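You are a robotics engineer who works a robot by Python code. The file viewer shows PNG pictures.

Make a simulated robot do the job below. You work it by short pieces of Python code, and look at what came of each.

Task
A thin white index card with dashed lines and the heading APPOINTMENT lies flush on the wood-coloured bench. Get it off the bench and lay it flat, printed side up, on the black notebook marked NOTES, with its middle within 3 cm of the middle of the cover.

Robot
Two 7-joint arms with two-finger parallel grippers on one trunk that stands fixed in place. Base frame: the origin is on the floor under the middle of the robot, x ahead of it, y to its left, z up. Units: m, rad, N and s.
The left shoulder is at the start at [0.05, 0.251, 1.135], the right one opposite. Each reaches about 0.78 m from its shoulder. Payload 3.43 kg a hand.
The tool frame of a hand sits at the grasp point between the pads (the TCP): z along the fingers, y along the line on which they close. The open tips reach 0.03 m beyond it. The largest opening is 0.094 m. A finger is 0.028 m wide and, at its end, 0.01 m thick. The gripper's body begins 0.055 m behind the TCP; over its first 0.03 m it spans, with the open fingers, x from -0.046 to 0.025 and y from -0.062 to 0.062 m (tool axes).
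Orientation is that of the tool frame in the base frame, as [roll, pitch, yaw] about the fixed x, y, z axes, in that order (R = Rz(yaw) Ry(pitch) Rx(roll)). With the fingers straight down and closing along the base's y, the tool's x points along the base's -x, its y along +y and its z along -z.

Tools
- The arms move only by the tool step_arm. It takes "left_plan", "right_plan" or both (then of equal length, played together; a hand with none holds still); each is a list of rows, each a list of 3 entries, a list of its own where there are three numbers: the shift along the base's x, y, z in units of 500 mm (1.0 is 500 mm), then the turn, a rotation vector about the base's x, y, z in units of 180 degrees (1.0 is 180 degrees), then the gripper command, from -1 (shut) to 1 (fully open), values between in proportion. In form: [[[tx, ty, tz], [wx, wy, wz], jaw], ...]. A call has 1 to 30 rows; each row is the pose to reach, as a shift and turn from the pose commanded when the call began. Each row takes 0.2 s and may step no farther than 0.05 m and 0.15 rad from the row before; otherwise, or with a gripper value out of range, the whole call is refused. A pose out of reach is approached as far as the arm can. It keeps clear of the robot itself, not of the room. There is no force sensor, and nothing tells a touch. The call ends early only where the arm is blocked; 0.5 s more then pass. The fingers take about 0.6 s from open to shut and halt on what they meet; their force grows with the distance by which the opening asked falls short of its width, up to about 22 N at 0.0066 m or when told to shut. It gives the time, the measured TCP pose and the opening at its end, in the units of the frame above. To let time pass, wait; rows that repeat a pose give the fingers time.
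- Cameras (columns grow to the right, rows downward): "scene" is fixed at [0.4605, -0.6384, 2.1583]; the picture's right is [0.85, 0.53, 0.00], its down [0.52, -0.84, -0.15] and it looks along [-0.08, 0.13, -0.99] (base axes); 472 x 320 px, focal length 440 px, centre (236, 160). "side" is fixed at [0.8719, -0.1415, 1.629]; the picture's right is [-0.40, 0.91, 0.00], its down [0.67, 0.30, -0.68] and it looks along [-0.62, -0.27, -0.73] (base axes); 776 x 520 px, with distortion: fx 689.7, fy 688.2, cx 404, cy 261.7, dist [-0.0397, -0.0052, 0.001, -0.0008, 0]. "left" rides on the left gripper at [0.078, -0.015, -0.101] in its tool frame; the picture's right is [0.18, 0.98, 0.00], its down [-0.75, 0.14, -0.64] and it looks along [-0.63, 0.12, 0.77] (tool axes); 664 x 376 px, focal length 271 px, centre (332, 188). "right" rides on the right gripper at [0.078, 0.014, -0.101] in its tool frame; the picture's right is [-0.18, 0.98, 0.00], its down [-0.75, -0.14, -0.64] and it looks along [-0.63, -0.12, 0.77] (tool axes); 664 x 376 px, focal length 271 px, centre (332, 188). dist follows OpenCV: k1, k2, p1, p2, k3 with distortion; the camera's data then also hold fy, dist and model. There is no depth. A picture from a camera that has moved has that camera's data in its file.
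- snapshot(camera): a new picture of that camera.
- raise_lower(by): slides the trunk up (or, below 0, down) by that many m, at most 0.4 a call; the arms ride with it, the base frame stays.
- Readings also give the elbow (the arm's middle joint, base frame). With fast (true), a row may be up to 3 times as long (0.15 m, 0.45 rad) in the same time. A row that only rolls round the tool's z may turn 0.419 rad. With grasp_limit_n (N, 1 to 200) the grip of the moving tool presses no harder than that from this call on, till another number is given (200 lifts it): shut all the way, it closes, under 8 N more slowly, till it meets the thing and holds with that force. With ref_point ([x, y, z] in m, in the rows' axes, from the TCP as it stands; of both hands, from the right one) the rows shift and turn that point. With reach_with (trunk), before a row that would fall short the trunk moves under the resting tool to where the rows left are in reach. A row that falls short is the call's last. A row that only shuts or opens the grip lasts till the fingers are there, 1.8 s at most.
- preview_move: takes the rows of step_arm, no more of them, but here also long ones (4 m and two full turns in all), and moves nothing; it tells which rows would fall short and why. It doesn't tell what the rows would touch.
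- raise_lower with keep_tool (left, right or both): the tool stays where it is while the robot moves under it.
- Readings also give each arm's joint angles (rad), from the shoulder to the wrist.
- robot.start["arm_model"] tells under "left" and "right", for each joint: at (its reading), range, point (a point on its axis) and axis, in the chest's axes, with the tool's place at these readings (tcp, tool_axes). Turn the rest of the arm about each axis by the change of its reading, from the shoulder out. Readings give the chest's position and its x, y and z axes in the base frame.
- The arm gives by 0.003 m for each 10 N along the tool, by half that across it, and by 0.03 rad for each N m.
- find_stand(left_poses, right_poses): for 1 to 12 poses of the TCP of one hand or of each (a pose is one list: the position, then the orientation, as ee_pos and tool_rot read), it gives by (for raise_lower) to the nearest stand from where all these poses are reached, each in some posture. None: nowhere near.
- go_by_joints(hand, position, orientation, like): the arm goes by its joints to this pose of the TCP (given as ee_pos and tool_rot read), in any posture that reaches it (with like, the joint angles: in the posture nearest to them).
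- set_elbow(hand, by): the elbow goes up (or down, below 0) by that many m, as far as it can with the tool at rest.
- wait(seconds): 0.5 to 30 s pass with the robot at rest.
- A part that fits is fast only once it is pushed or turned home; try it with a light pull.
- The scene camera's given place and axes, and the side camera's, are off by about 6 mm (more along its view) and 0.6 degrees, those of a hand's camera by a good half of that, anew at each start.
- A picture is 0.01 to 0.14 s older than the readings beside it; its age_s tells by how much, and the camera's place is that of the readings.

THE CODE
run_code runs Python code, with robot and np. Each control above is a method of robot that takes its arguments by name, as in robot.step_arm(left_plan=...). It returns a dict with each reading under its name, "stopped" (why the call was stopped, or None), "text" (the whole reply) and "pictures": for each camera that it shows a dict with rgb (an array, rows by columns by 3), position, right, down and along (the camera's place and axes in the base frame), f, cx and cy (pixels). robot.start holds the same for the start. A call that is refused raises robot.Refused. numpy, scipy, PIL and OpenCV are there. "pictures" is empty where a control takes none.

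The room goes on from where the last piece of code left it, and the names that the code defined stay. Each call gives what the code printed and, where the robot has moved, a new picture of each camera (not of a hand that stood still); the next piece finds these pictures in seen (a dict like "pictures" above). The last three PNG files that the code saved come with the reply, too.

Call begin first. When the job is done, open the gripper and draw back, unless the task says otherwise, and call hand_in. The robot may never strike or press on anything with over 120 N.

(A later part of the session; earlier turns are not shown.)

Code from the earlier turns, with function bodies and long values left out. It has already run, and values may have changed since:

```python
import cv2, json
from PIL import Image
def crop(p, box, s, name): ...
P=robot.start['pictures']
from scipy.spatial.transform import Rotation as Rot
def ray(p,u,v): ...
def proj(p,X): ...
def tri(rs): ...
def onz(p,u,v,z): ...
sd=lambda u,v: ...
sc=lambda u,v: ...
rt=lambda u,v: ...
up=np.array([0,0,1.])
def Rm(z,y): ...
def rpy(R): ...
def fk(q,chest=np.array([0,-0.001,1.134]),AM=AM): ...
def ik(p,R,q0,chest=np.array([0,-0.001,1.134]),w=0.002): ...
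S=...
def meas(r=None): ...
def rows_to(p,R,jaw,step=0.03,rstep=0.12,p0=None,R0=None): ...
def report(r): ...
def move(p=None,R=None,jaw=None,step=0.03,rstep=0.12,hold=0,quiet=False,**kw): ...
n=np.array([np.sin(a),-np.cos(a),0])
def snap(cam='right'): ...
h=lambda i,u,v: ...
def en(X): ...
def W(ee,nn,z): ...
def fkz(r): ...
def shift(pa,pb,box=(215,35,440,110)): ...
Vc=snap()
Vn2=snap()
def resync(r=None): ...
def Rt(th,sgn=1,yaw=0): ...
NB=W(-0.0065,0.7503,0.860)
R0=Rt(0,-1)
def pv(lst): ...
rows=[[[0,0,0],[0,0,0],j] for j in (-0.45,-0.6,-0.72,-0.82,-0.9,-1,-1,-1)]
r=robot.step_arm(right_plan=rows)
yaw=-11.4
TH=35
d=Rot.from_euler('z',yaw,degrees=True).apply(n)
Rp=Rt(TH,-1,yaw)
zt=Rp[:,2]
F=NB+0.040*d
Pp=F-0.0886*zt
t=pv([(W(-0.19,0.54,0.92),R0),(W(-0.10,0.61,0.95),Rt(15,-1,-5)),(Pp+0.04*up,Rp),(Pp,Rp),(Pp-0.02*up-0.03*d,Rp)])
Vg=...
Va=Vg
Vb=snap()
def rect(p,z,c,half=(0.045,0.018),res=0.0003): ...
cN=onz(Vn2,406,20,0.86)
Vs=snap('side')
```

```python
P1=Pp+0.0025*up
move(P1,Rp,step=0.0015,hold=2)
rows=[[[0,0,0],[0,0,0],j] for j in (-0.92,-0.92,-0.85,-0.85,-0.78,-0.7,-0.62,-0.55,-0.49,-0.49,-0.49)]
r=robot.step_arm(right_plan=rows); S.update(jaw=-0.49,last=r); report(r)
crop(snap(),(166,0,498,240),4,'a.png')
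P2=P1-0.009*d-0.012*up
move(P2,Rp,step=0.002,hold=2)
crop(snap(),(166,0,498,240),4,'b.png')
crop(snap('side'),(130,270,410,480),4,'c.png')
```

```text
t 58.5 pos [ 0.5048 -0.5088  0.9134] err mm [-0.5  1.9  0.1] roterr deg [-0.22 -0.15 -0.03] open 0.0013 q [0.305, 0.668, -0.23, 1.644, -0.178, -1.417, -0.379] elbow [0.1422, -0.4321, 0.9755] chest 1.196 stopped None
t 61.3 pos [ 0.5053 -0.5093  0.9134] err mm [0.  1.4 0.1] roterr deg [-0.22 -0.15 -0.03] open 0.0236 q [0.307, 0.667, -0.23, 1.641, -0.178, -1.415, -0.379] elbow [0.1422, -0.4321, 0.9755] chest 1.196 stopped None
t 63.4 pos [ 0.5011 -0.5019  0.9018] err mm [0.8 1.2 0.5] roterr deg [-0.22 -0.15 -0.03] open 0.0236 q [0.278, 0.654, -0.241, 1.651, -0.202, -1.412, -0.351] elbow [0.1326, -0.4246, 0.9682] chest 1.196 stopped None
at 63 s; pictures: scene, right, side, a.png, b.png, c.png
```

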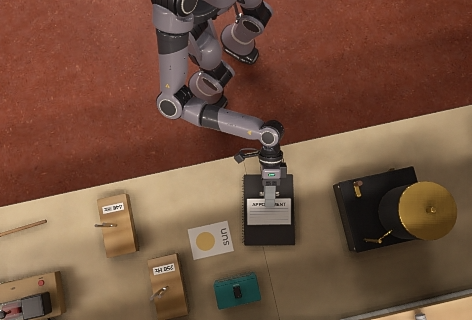

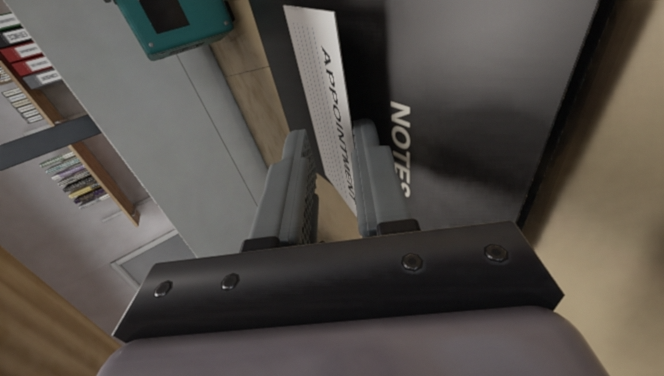

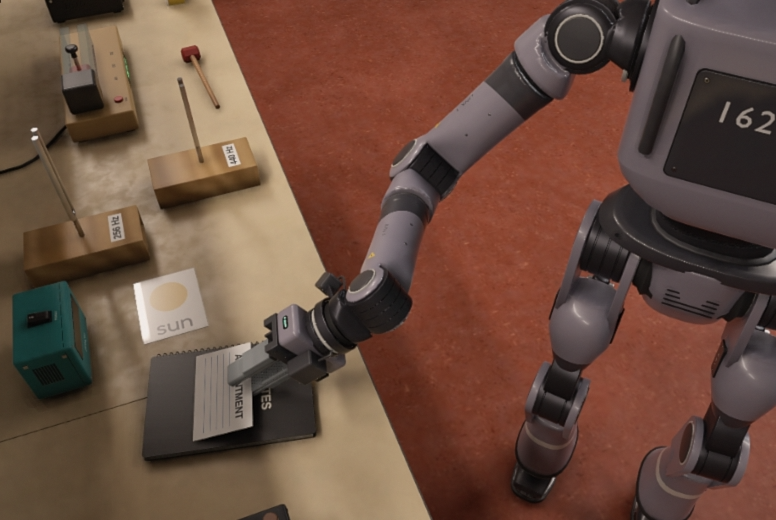

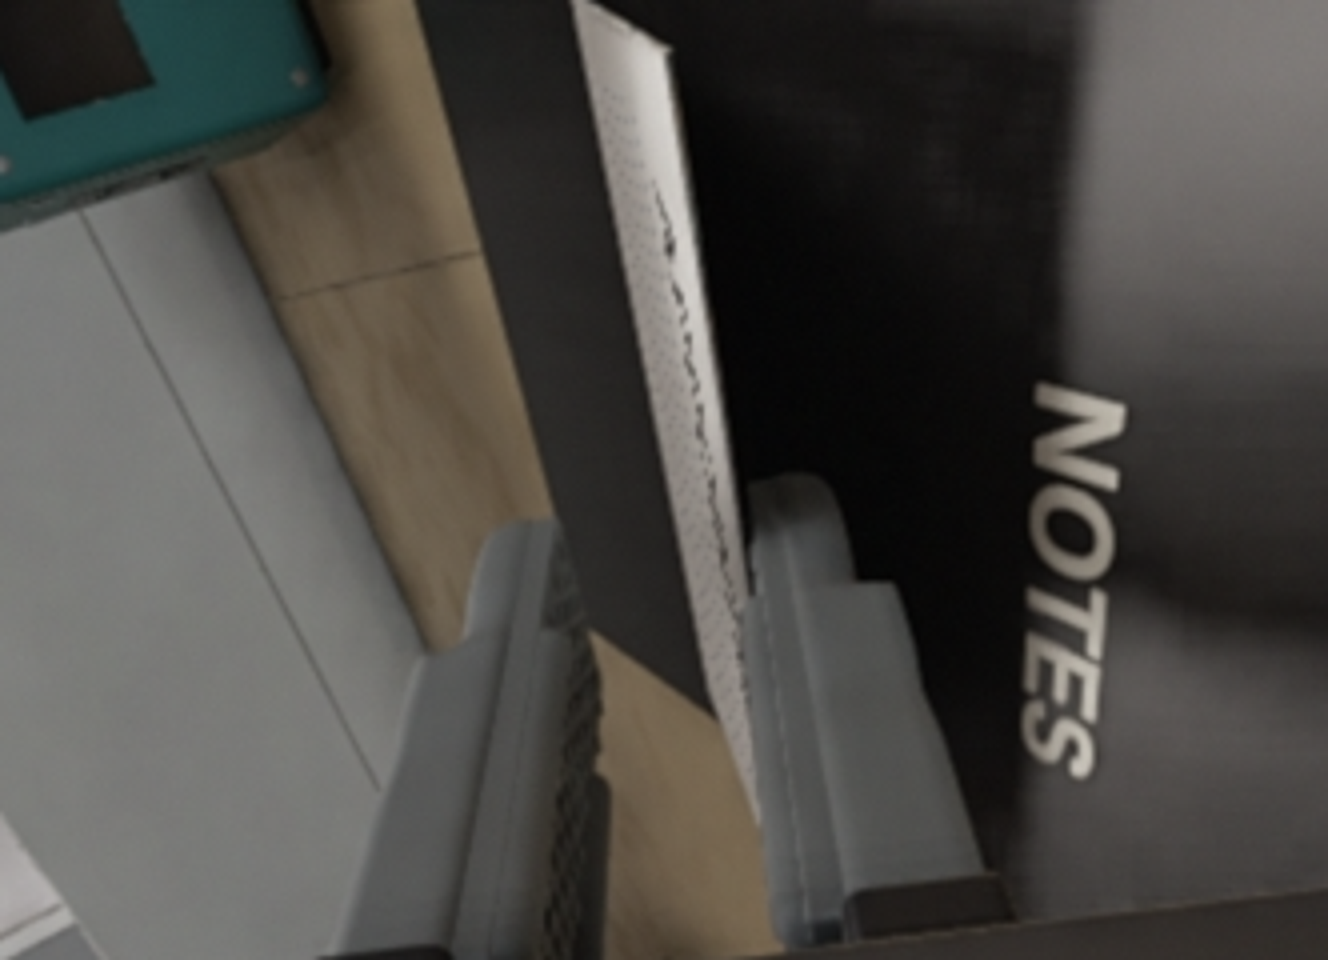

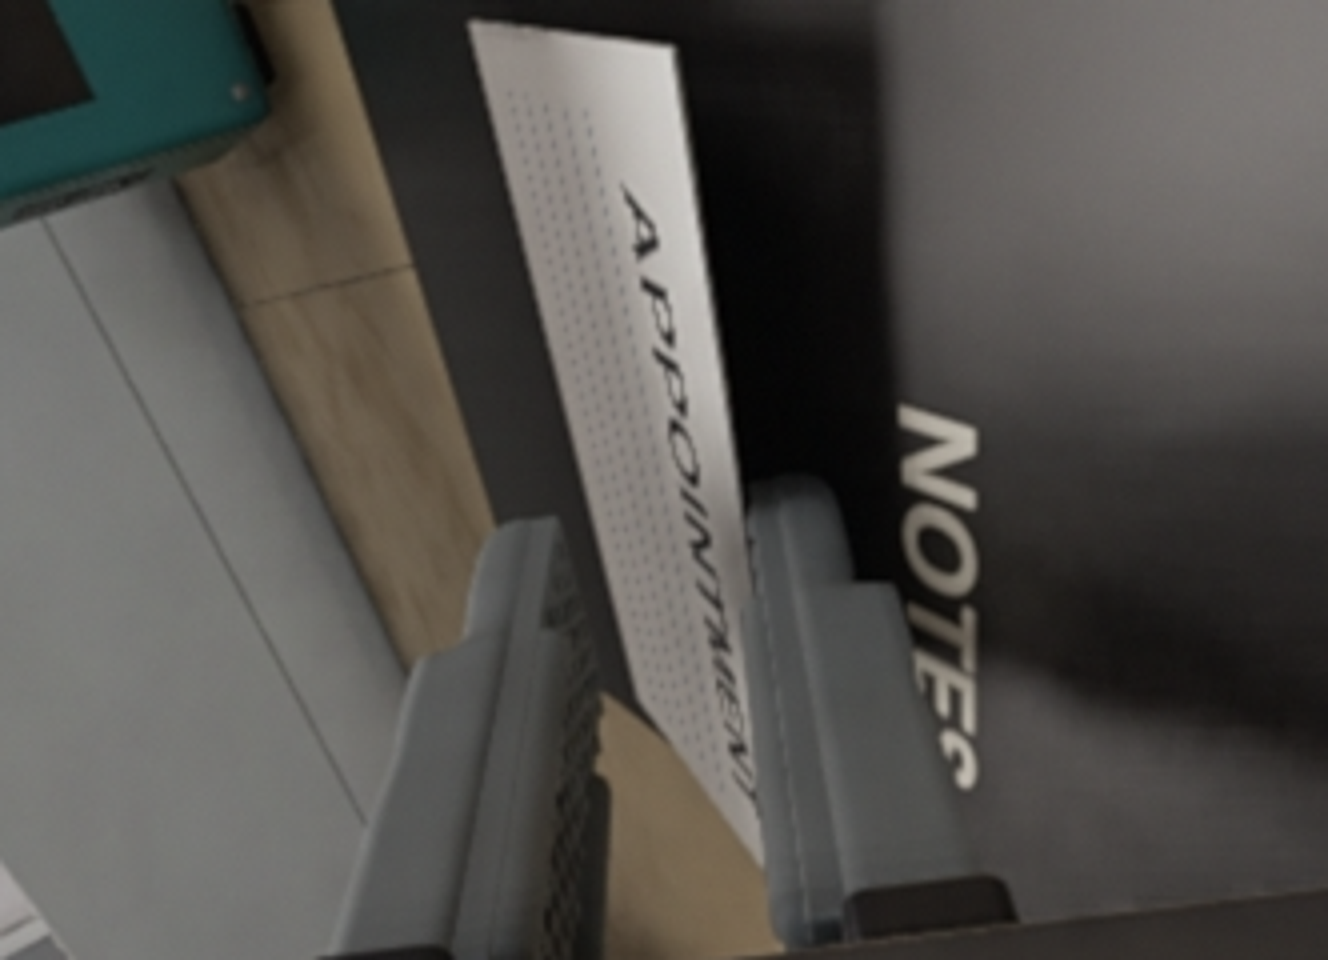

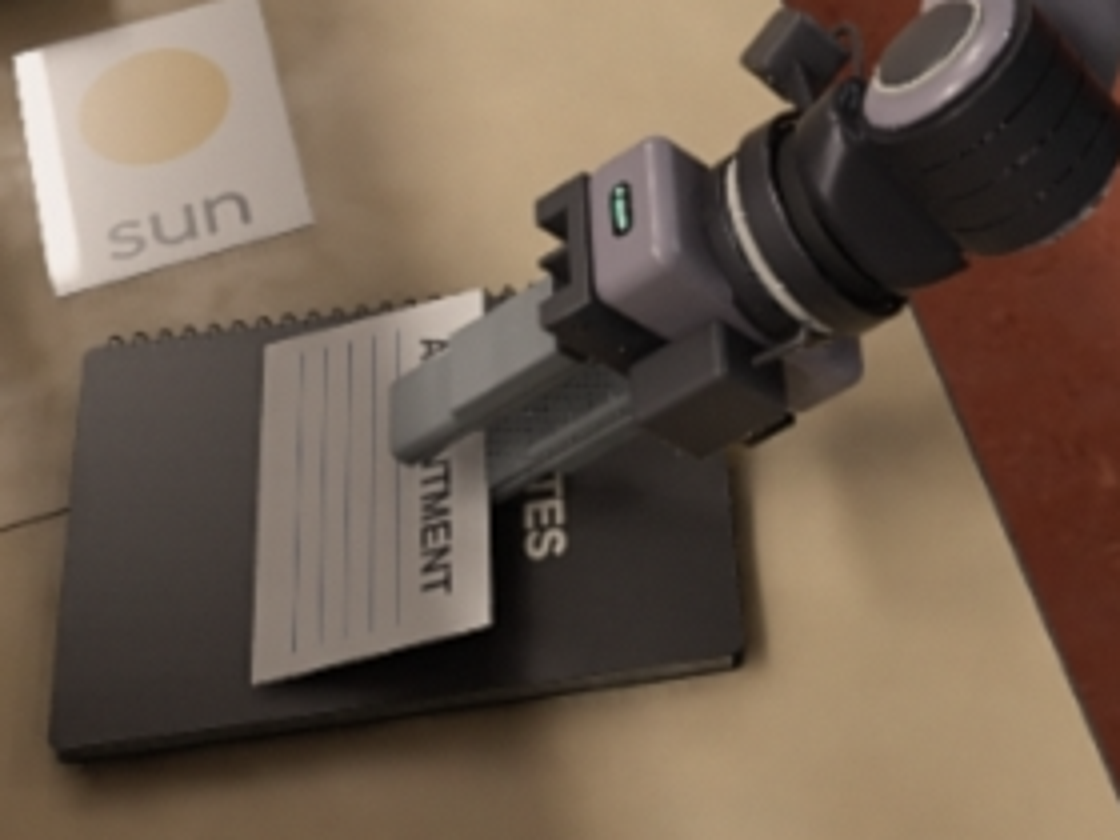

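```python
move(P2-0.003*d-0.002*up,Rp,step=0.0015,quiet=True)
move(P2-0.025*d-0.002*up,Rp,step=0.0015,hold=2)
crop(snap(),(166,0,498,240),4,'b.png')
crop(snap('side'),(130,270,410,480),4,'c.png')
```

```text
t 67.8 pos [ 0.4865 -0.4806  0.8995] err mm [-0.1  1.6  0.2] roterr deg [-0.22 -0.15 -0.15] open 0.0236 q [0.234, 0.639, -0.251, 1.733, -0.234, -1.47, -0.328] elbow [0.1266, -0.4255, 0.9648] chest 1.196 stopped None
at 68 s; pictures: scene, right, side, b.png, c.png
```

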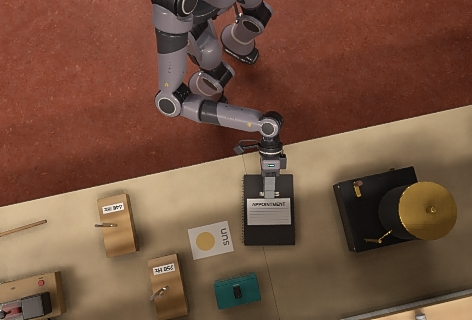

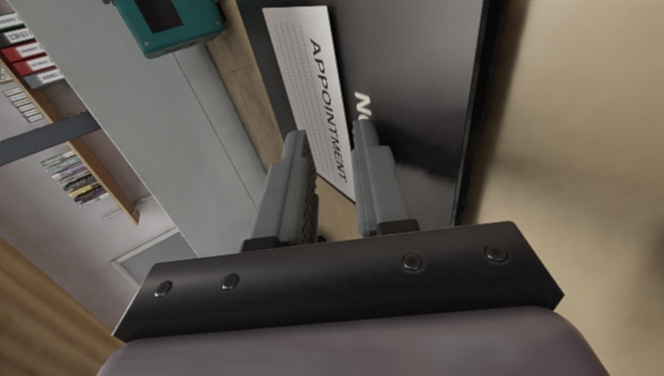

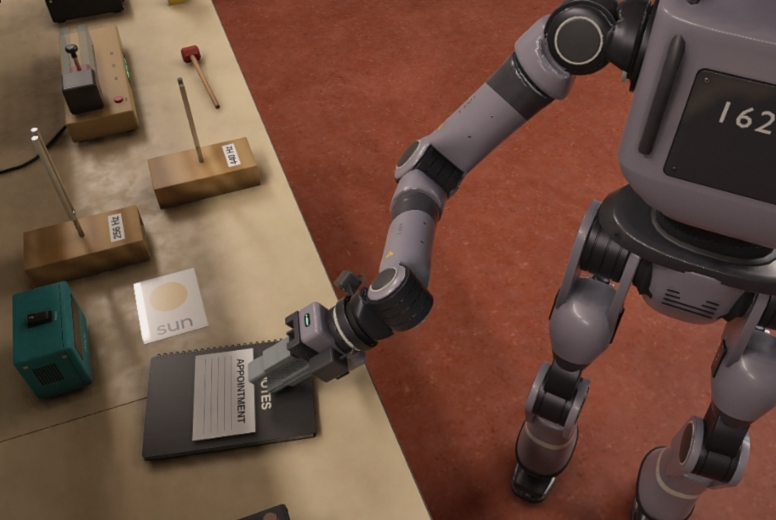

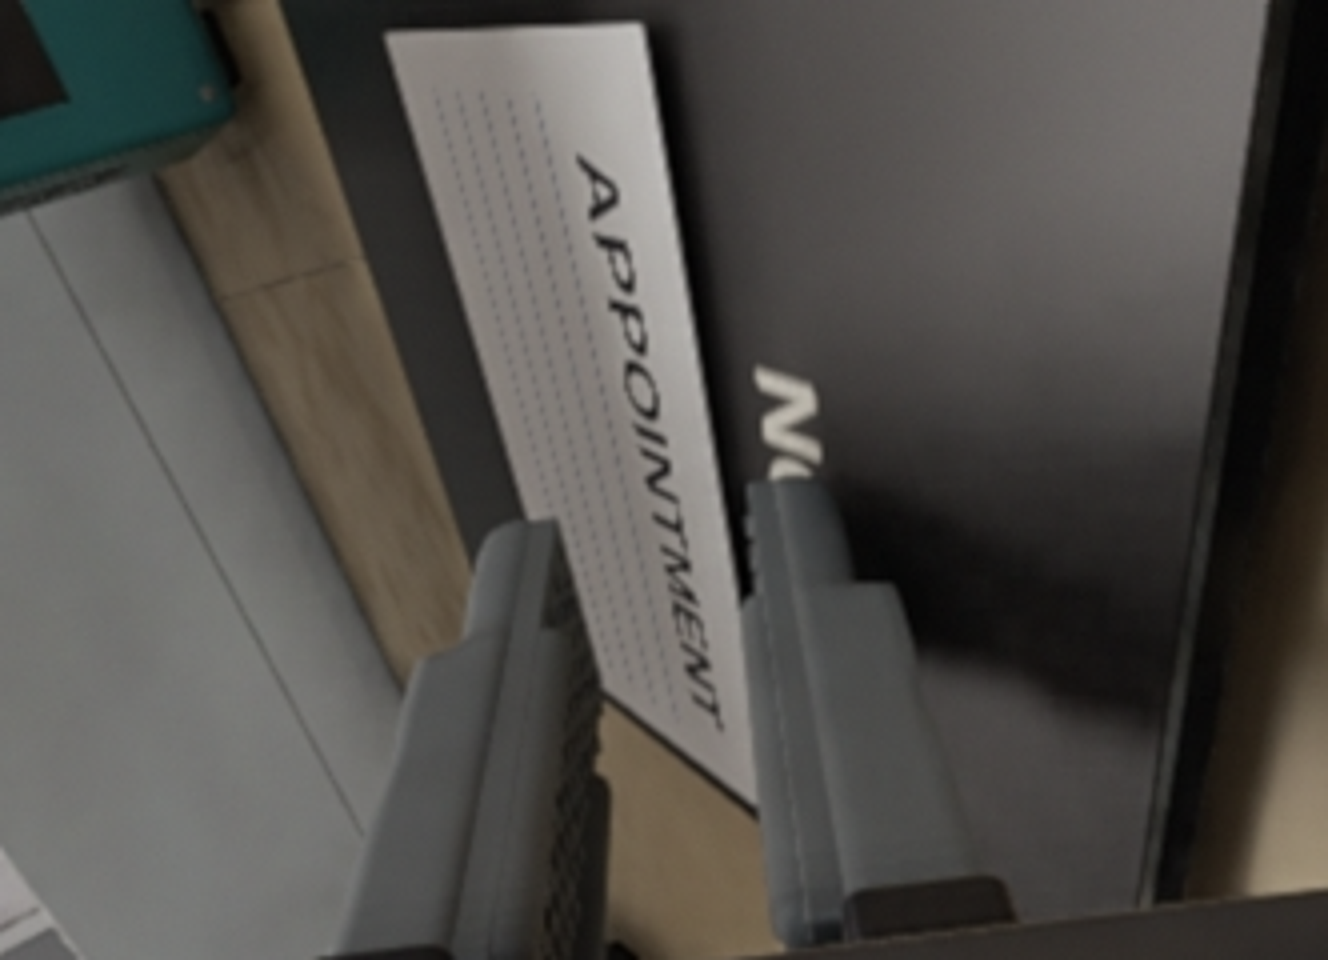

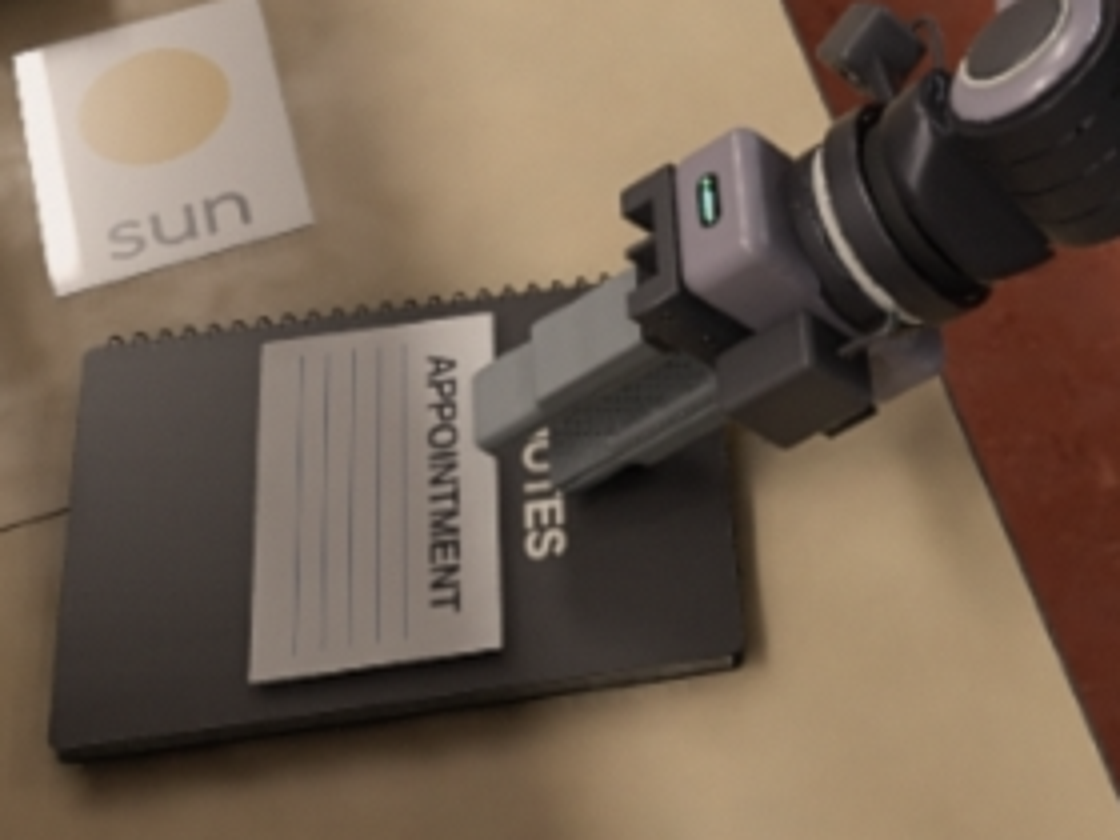

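```python
Vf0=snap()
move(S['p']-0.015*d+0.02*up,Rp,step=0.006)
move(S['p']-0.04*d+0.05*up,Rp,step=0.015,hold=1)
move(S['p']-0.03*d,Rp,jaw=1,step=0.015,hold=3)
Vf1=snap(); crop(Vf1,(250,0,500,200),5,'a.png')
Vs=snap('side'); crop(Vs,(130,320,330,470),6,'b.png')
Vsc=snap('scene'); crop(Vsc,(230,165,310,255),11,'c.png')
```

```text
t 69.1 pos [ 0.4787 -0.4703  0.919 ] err mm [ 0.4 -0.6 -0.3] roterr deg [-0.29 -0.05 -0.03] open 0.0236 q [0.234, 0.641, -0.248, 1.82, -0.229, -1.552, -0.353] elbow [0.1266, -0.4255, 0.9648] chest 1.196 stopped None
t 70.5 pos [ 0.4551 -0.4363  0.9694] err mm [-1.3 -0.   0.1] roterr deg [-0.27 -0.18 -0.03] open 0.0236 q [0.267, 0.644, -0.267, 2.023, -0.223, -1.773, -0.4] elbow [0.1309, -0.4255, 0.9663] chest 1.1967 stopped None
t 71.6 pos [ 0.4382 -0.4104  0.9684] err mm [-1.7  0.8 -0.9] roterr deg [-0.06  0.03  0.14] open 0.094 q [0.241, 0.618, -0.307, 2.1, -0.269, -1.845, -0.382] elbow [0.1266, -0.4193, 0.9613] chest 1.1967 stopped None
at 72 s; pictures: scene, right, side, a.png, b.png, c.png
```

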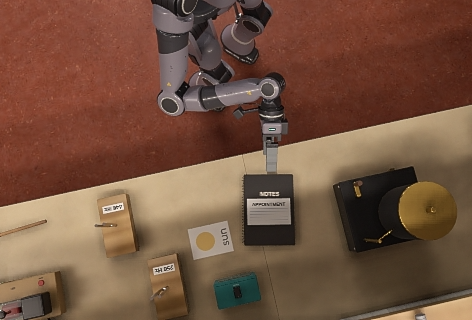

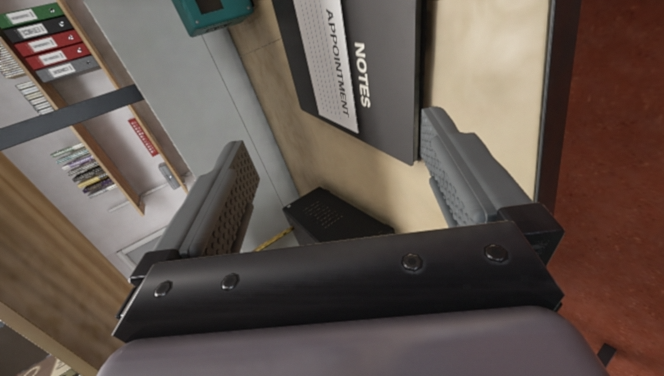

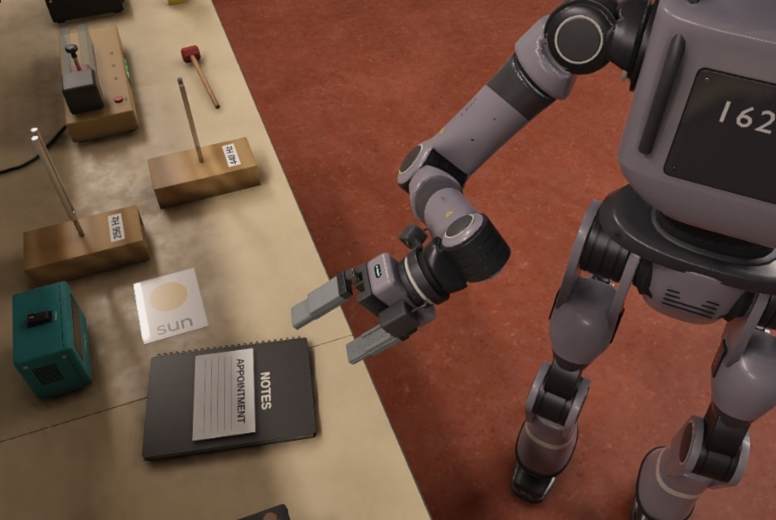

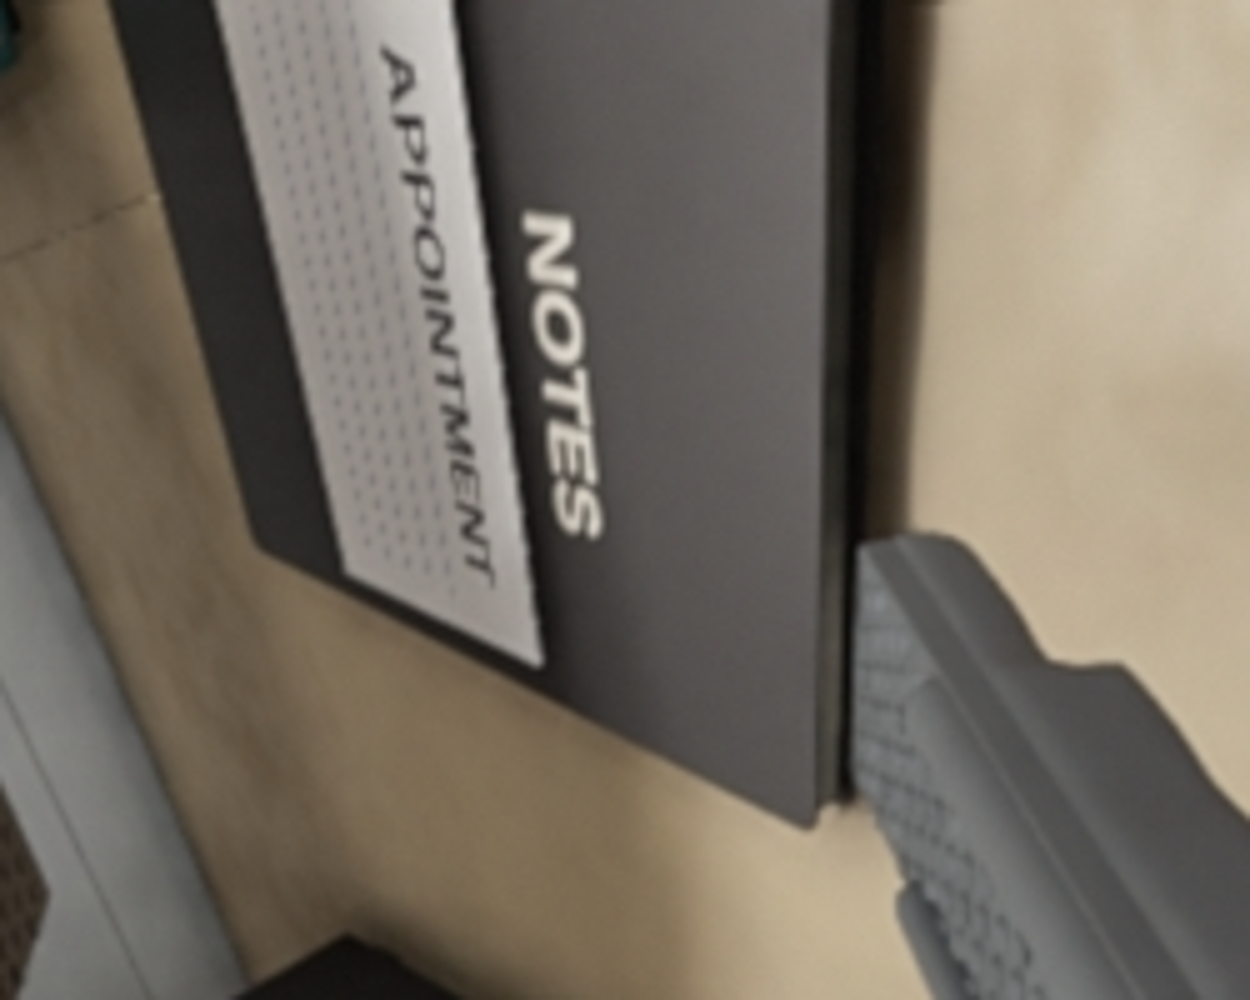

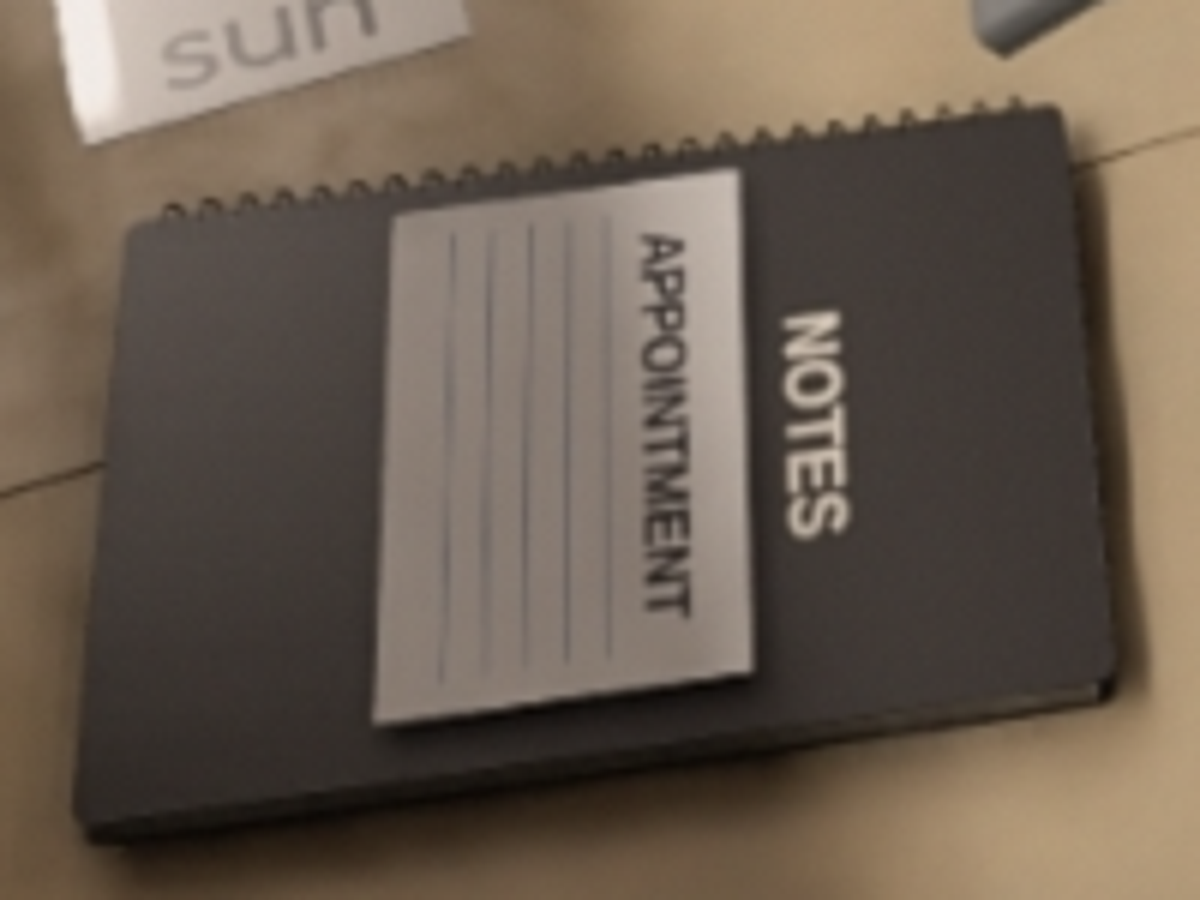

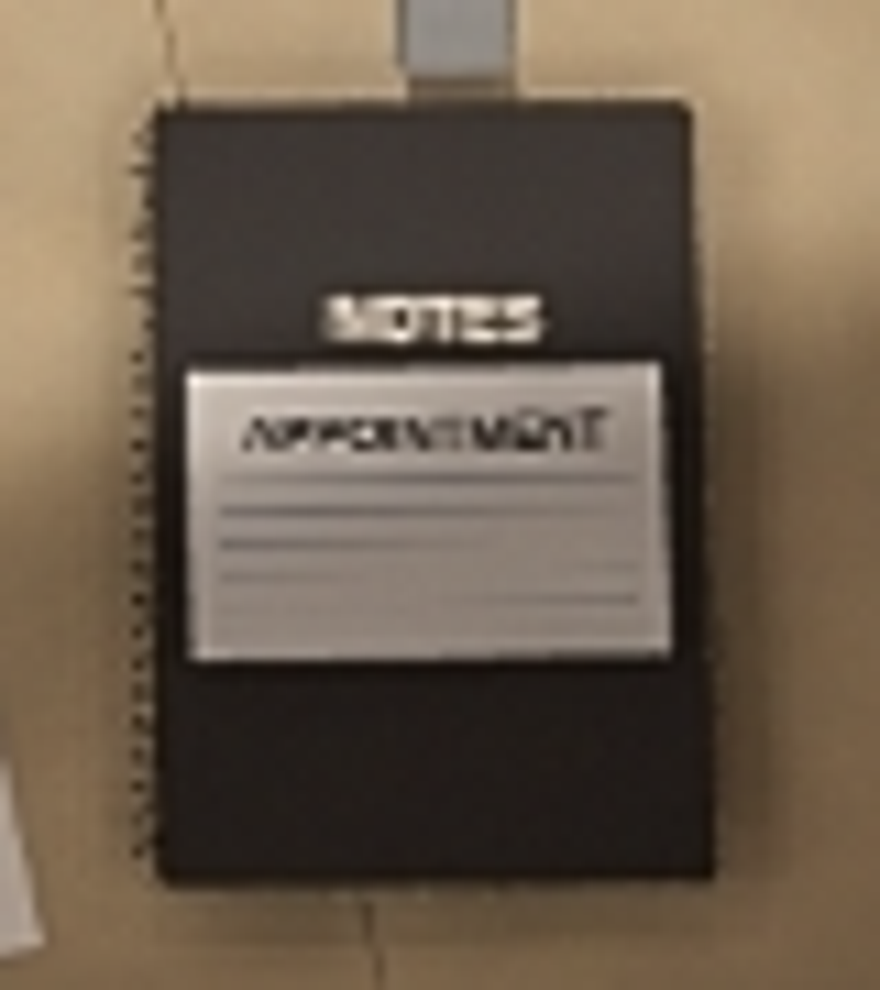

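```python
s6=lambda u,v:ray(Vs,130+u/6,320+v/6); c11=lambda u,v:ray(Vsc,230+u/11,165+v/11)
f0=lambda u,v:ray(Vf0,166+u/4,v/4); f1=lambda u,v:ray(Vf1,250+u/5,v/5)
C={'A':[s6(740,167),c11(187,372),f0(643,23)],'B':[s6(754,672),c11(661,364),f1(543,668)],'C':[s6(372,726),c11(673,655),f1(345,572)],'D':[s6(392,215),c11(189,661),f0(386,34)]}
for k,v in C.items(): print(k,en(tri(v)[0]),en(tri([v[0],v[2]])[0]),en(tri(v[1:])[0]))
print('nb n2',en(tri([c11(692,102),f1(815,832)])[0]),'n3',en(tri([c11(715,880),f1(255,546)])[0]))
for nm,cam,card,nb in [('scene',c11,[(187,372),(661,364),(673,655),(189,661)],[(156,108),(692,102),(715,880),(160,884)]),('side',s6,[(740,167),(754,672),(372,726),(392,215)],[(1062,104),(1118,676),(72,822),(127,226)])]:
    g=lambda L,z:np.mean([o+dd*(z-o[2])/dd[2] for o,dd in [cam(*x) for x in L]],0)
    print(nm,'offset mm',((g(card,0.862)-g(nb,0.86))*1000)[:2].round(1))
r=robot.wait(seconds=2)
Vs2=snap('side')
D=np.abs(cv2.GaussianBlur(Vs2['rgb'],(3,3),0).astype(int)-cv2.GaussianBlur(P['side']['rgb'],(3,3),0).astype(int)).max(2)
Image.fromarray(np.clip(D*3,0,255).astype(np.uint8)).save('a.png')
```

```text
A [-0.0666  0.7075  0.8633] [-0.0632  0.7094  0.8642] [-0.0668  0.7051  0.8653]
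B [0.059  0.7322 0.8632] [0.0635 0.7338 0.8645] [0.0572 0.7289 0.8664]
C [0.0435 0.8083 0.8637] [0.0478 0.8101 0.8651] [0.0418 0.8048 0.8667]
D [-0.0823  0.7831  0.8634] [-0.0784  0.7858  0.8643] [-0.0828  0.7798  0.8656]
nb n2 [0.0818 0.6615 0.8634] n3 [0.0395 0.8644 0.8627]
scene offset mm [ 2.4 -5.9]
side offset mm [ 2.2 -6.8]
at 74 s; pictures: scene, side, a.png
```

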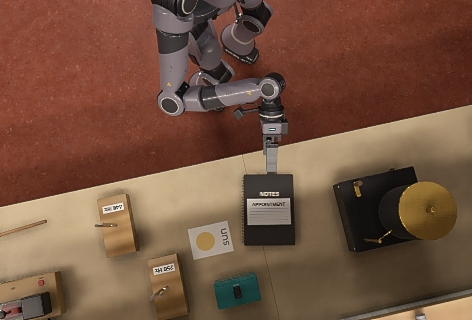

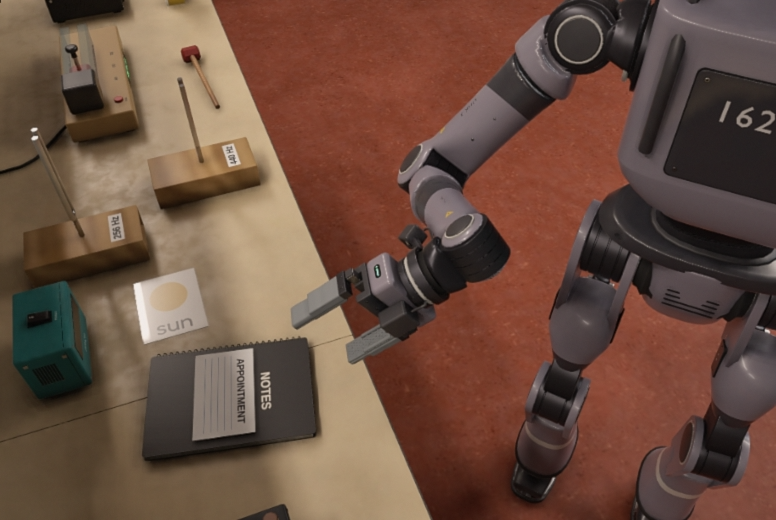

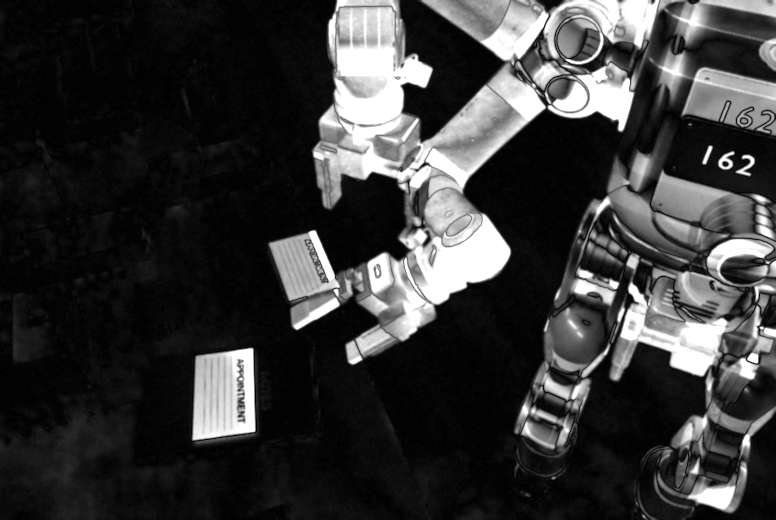

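Request:
hand_in()

```text
Handed in.
```

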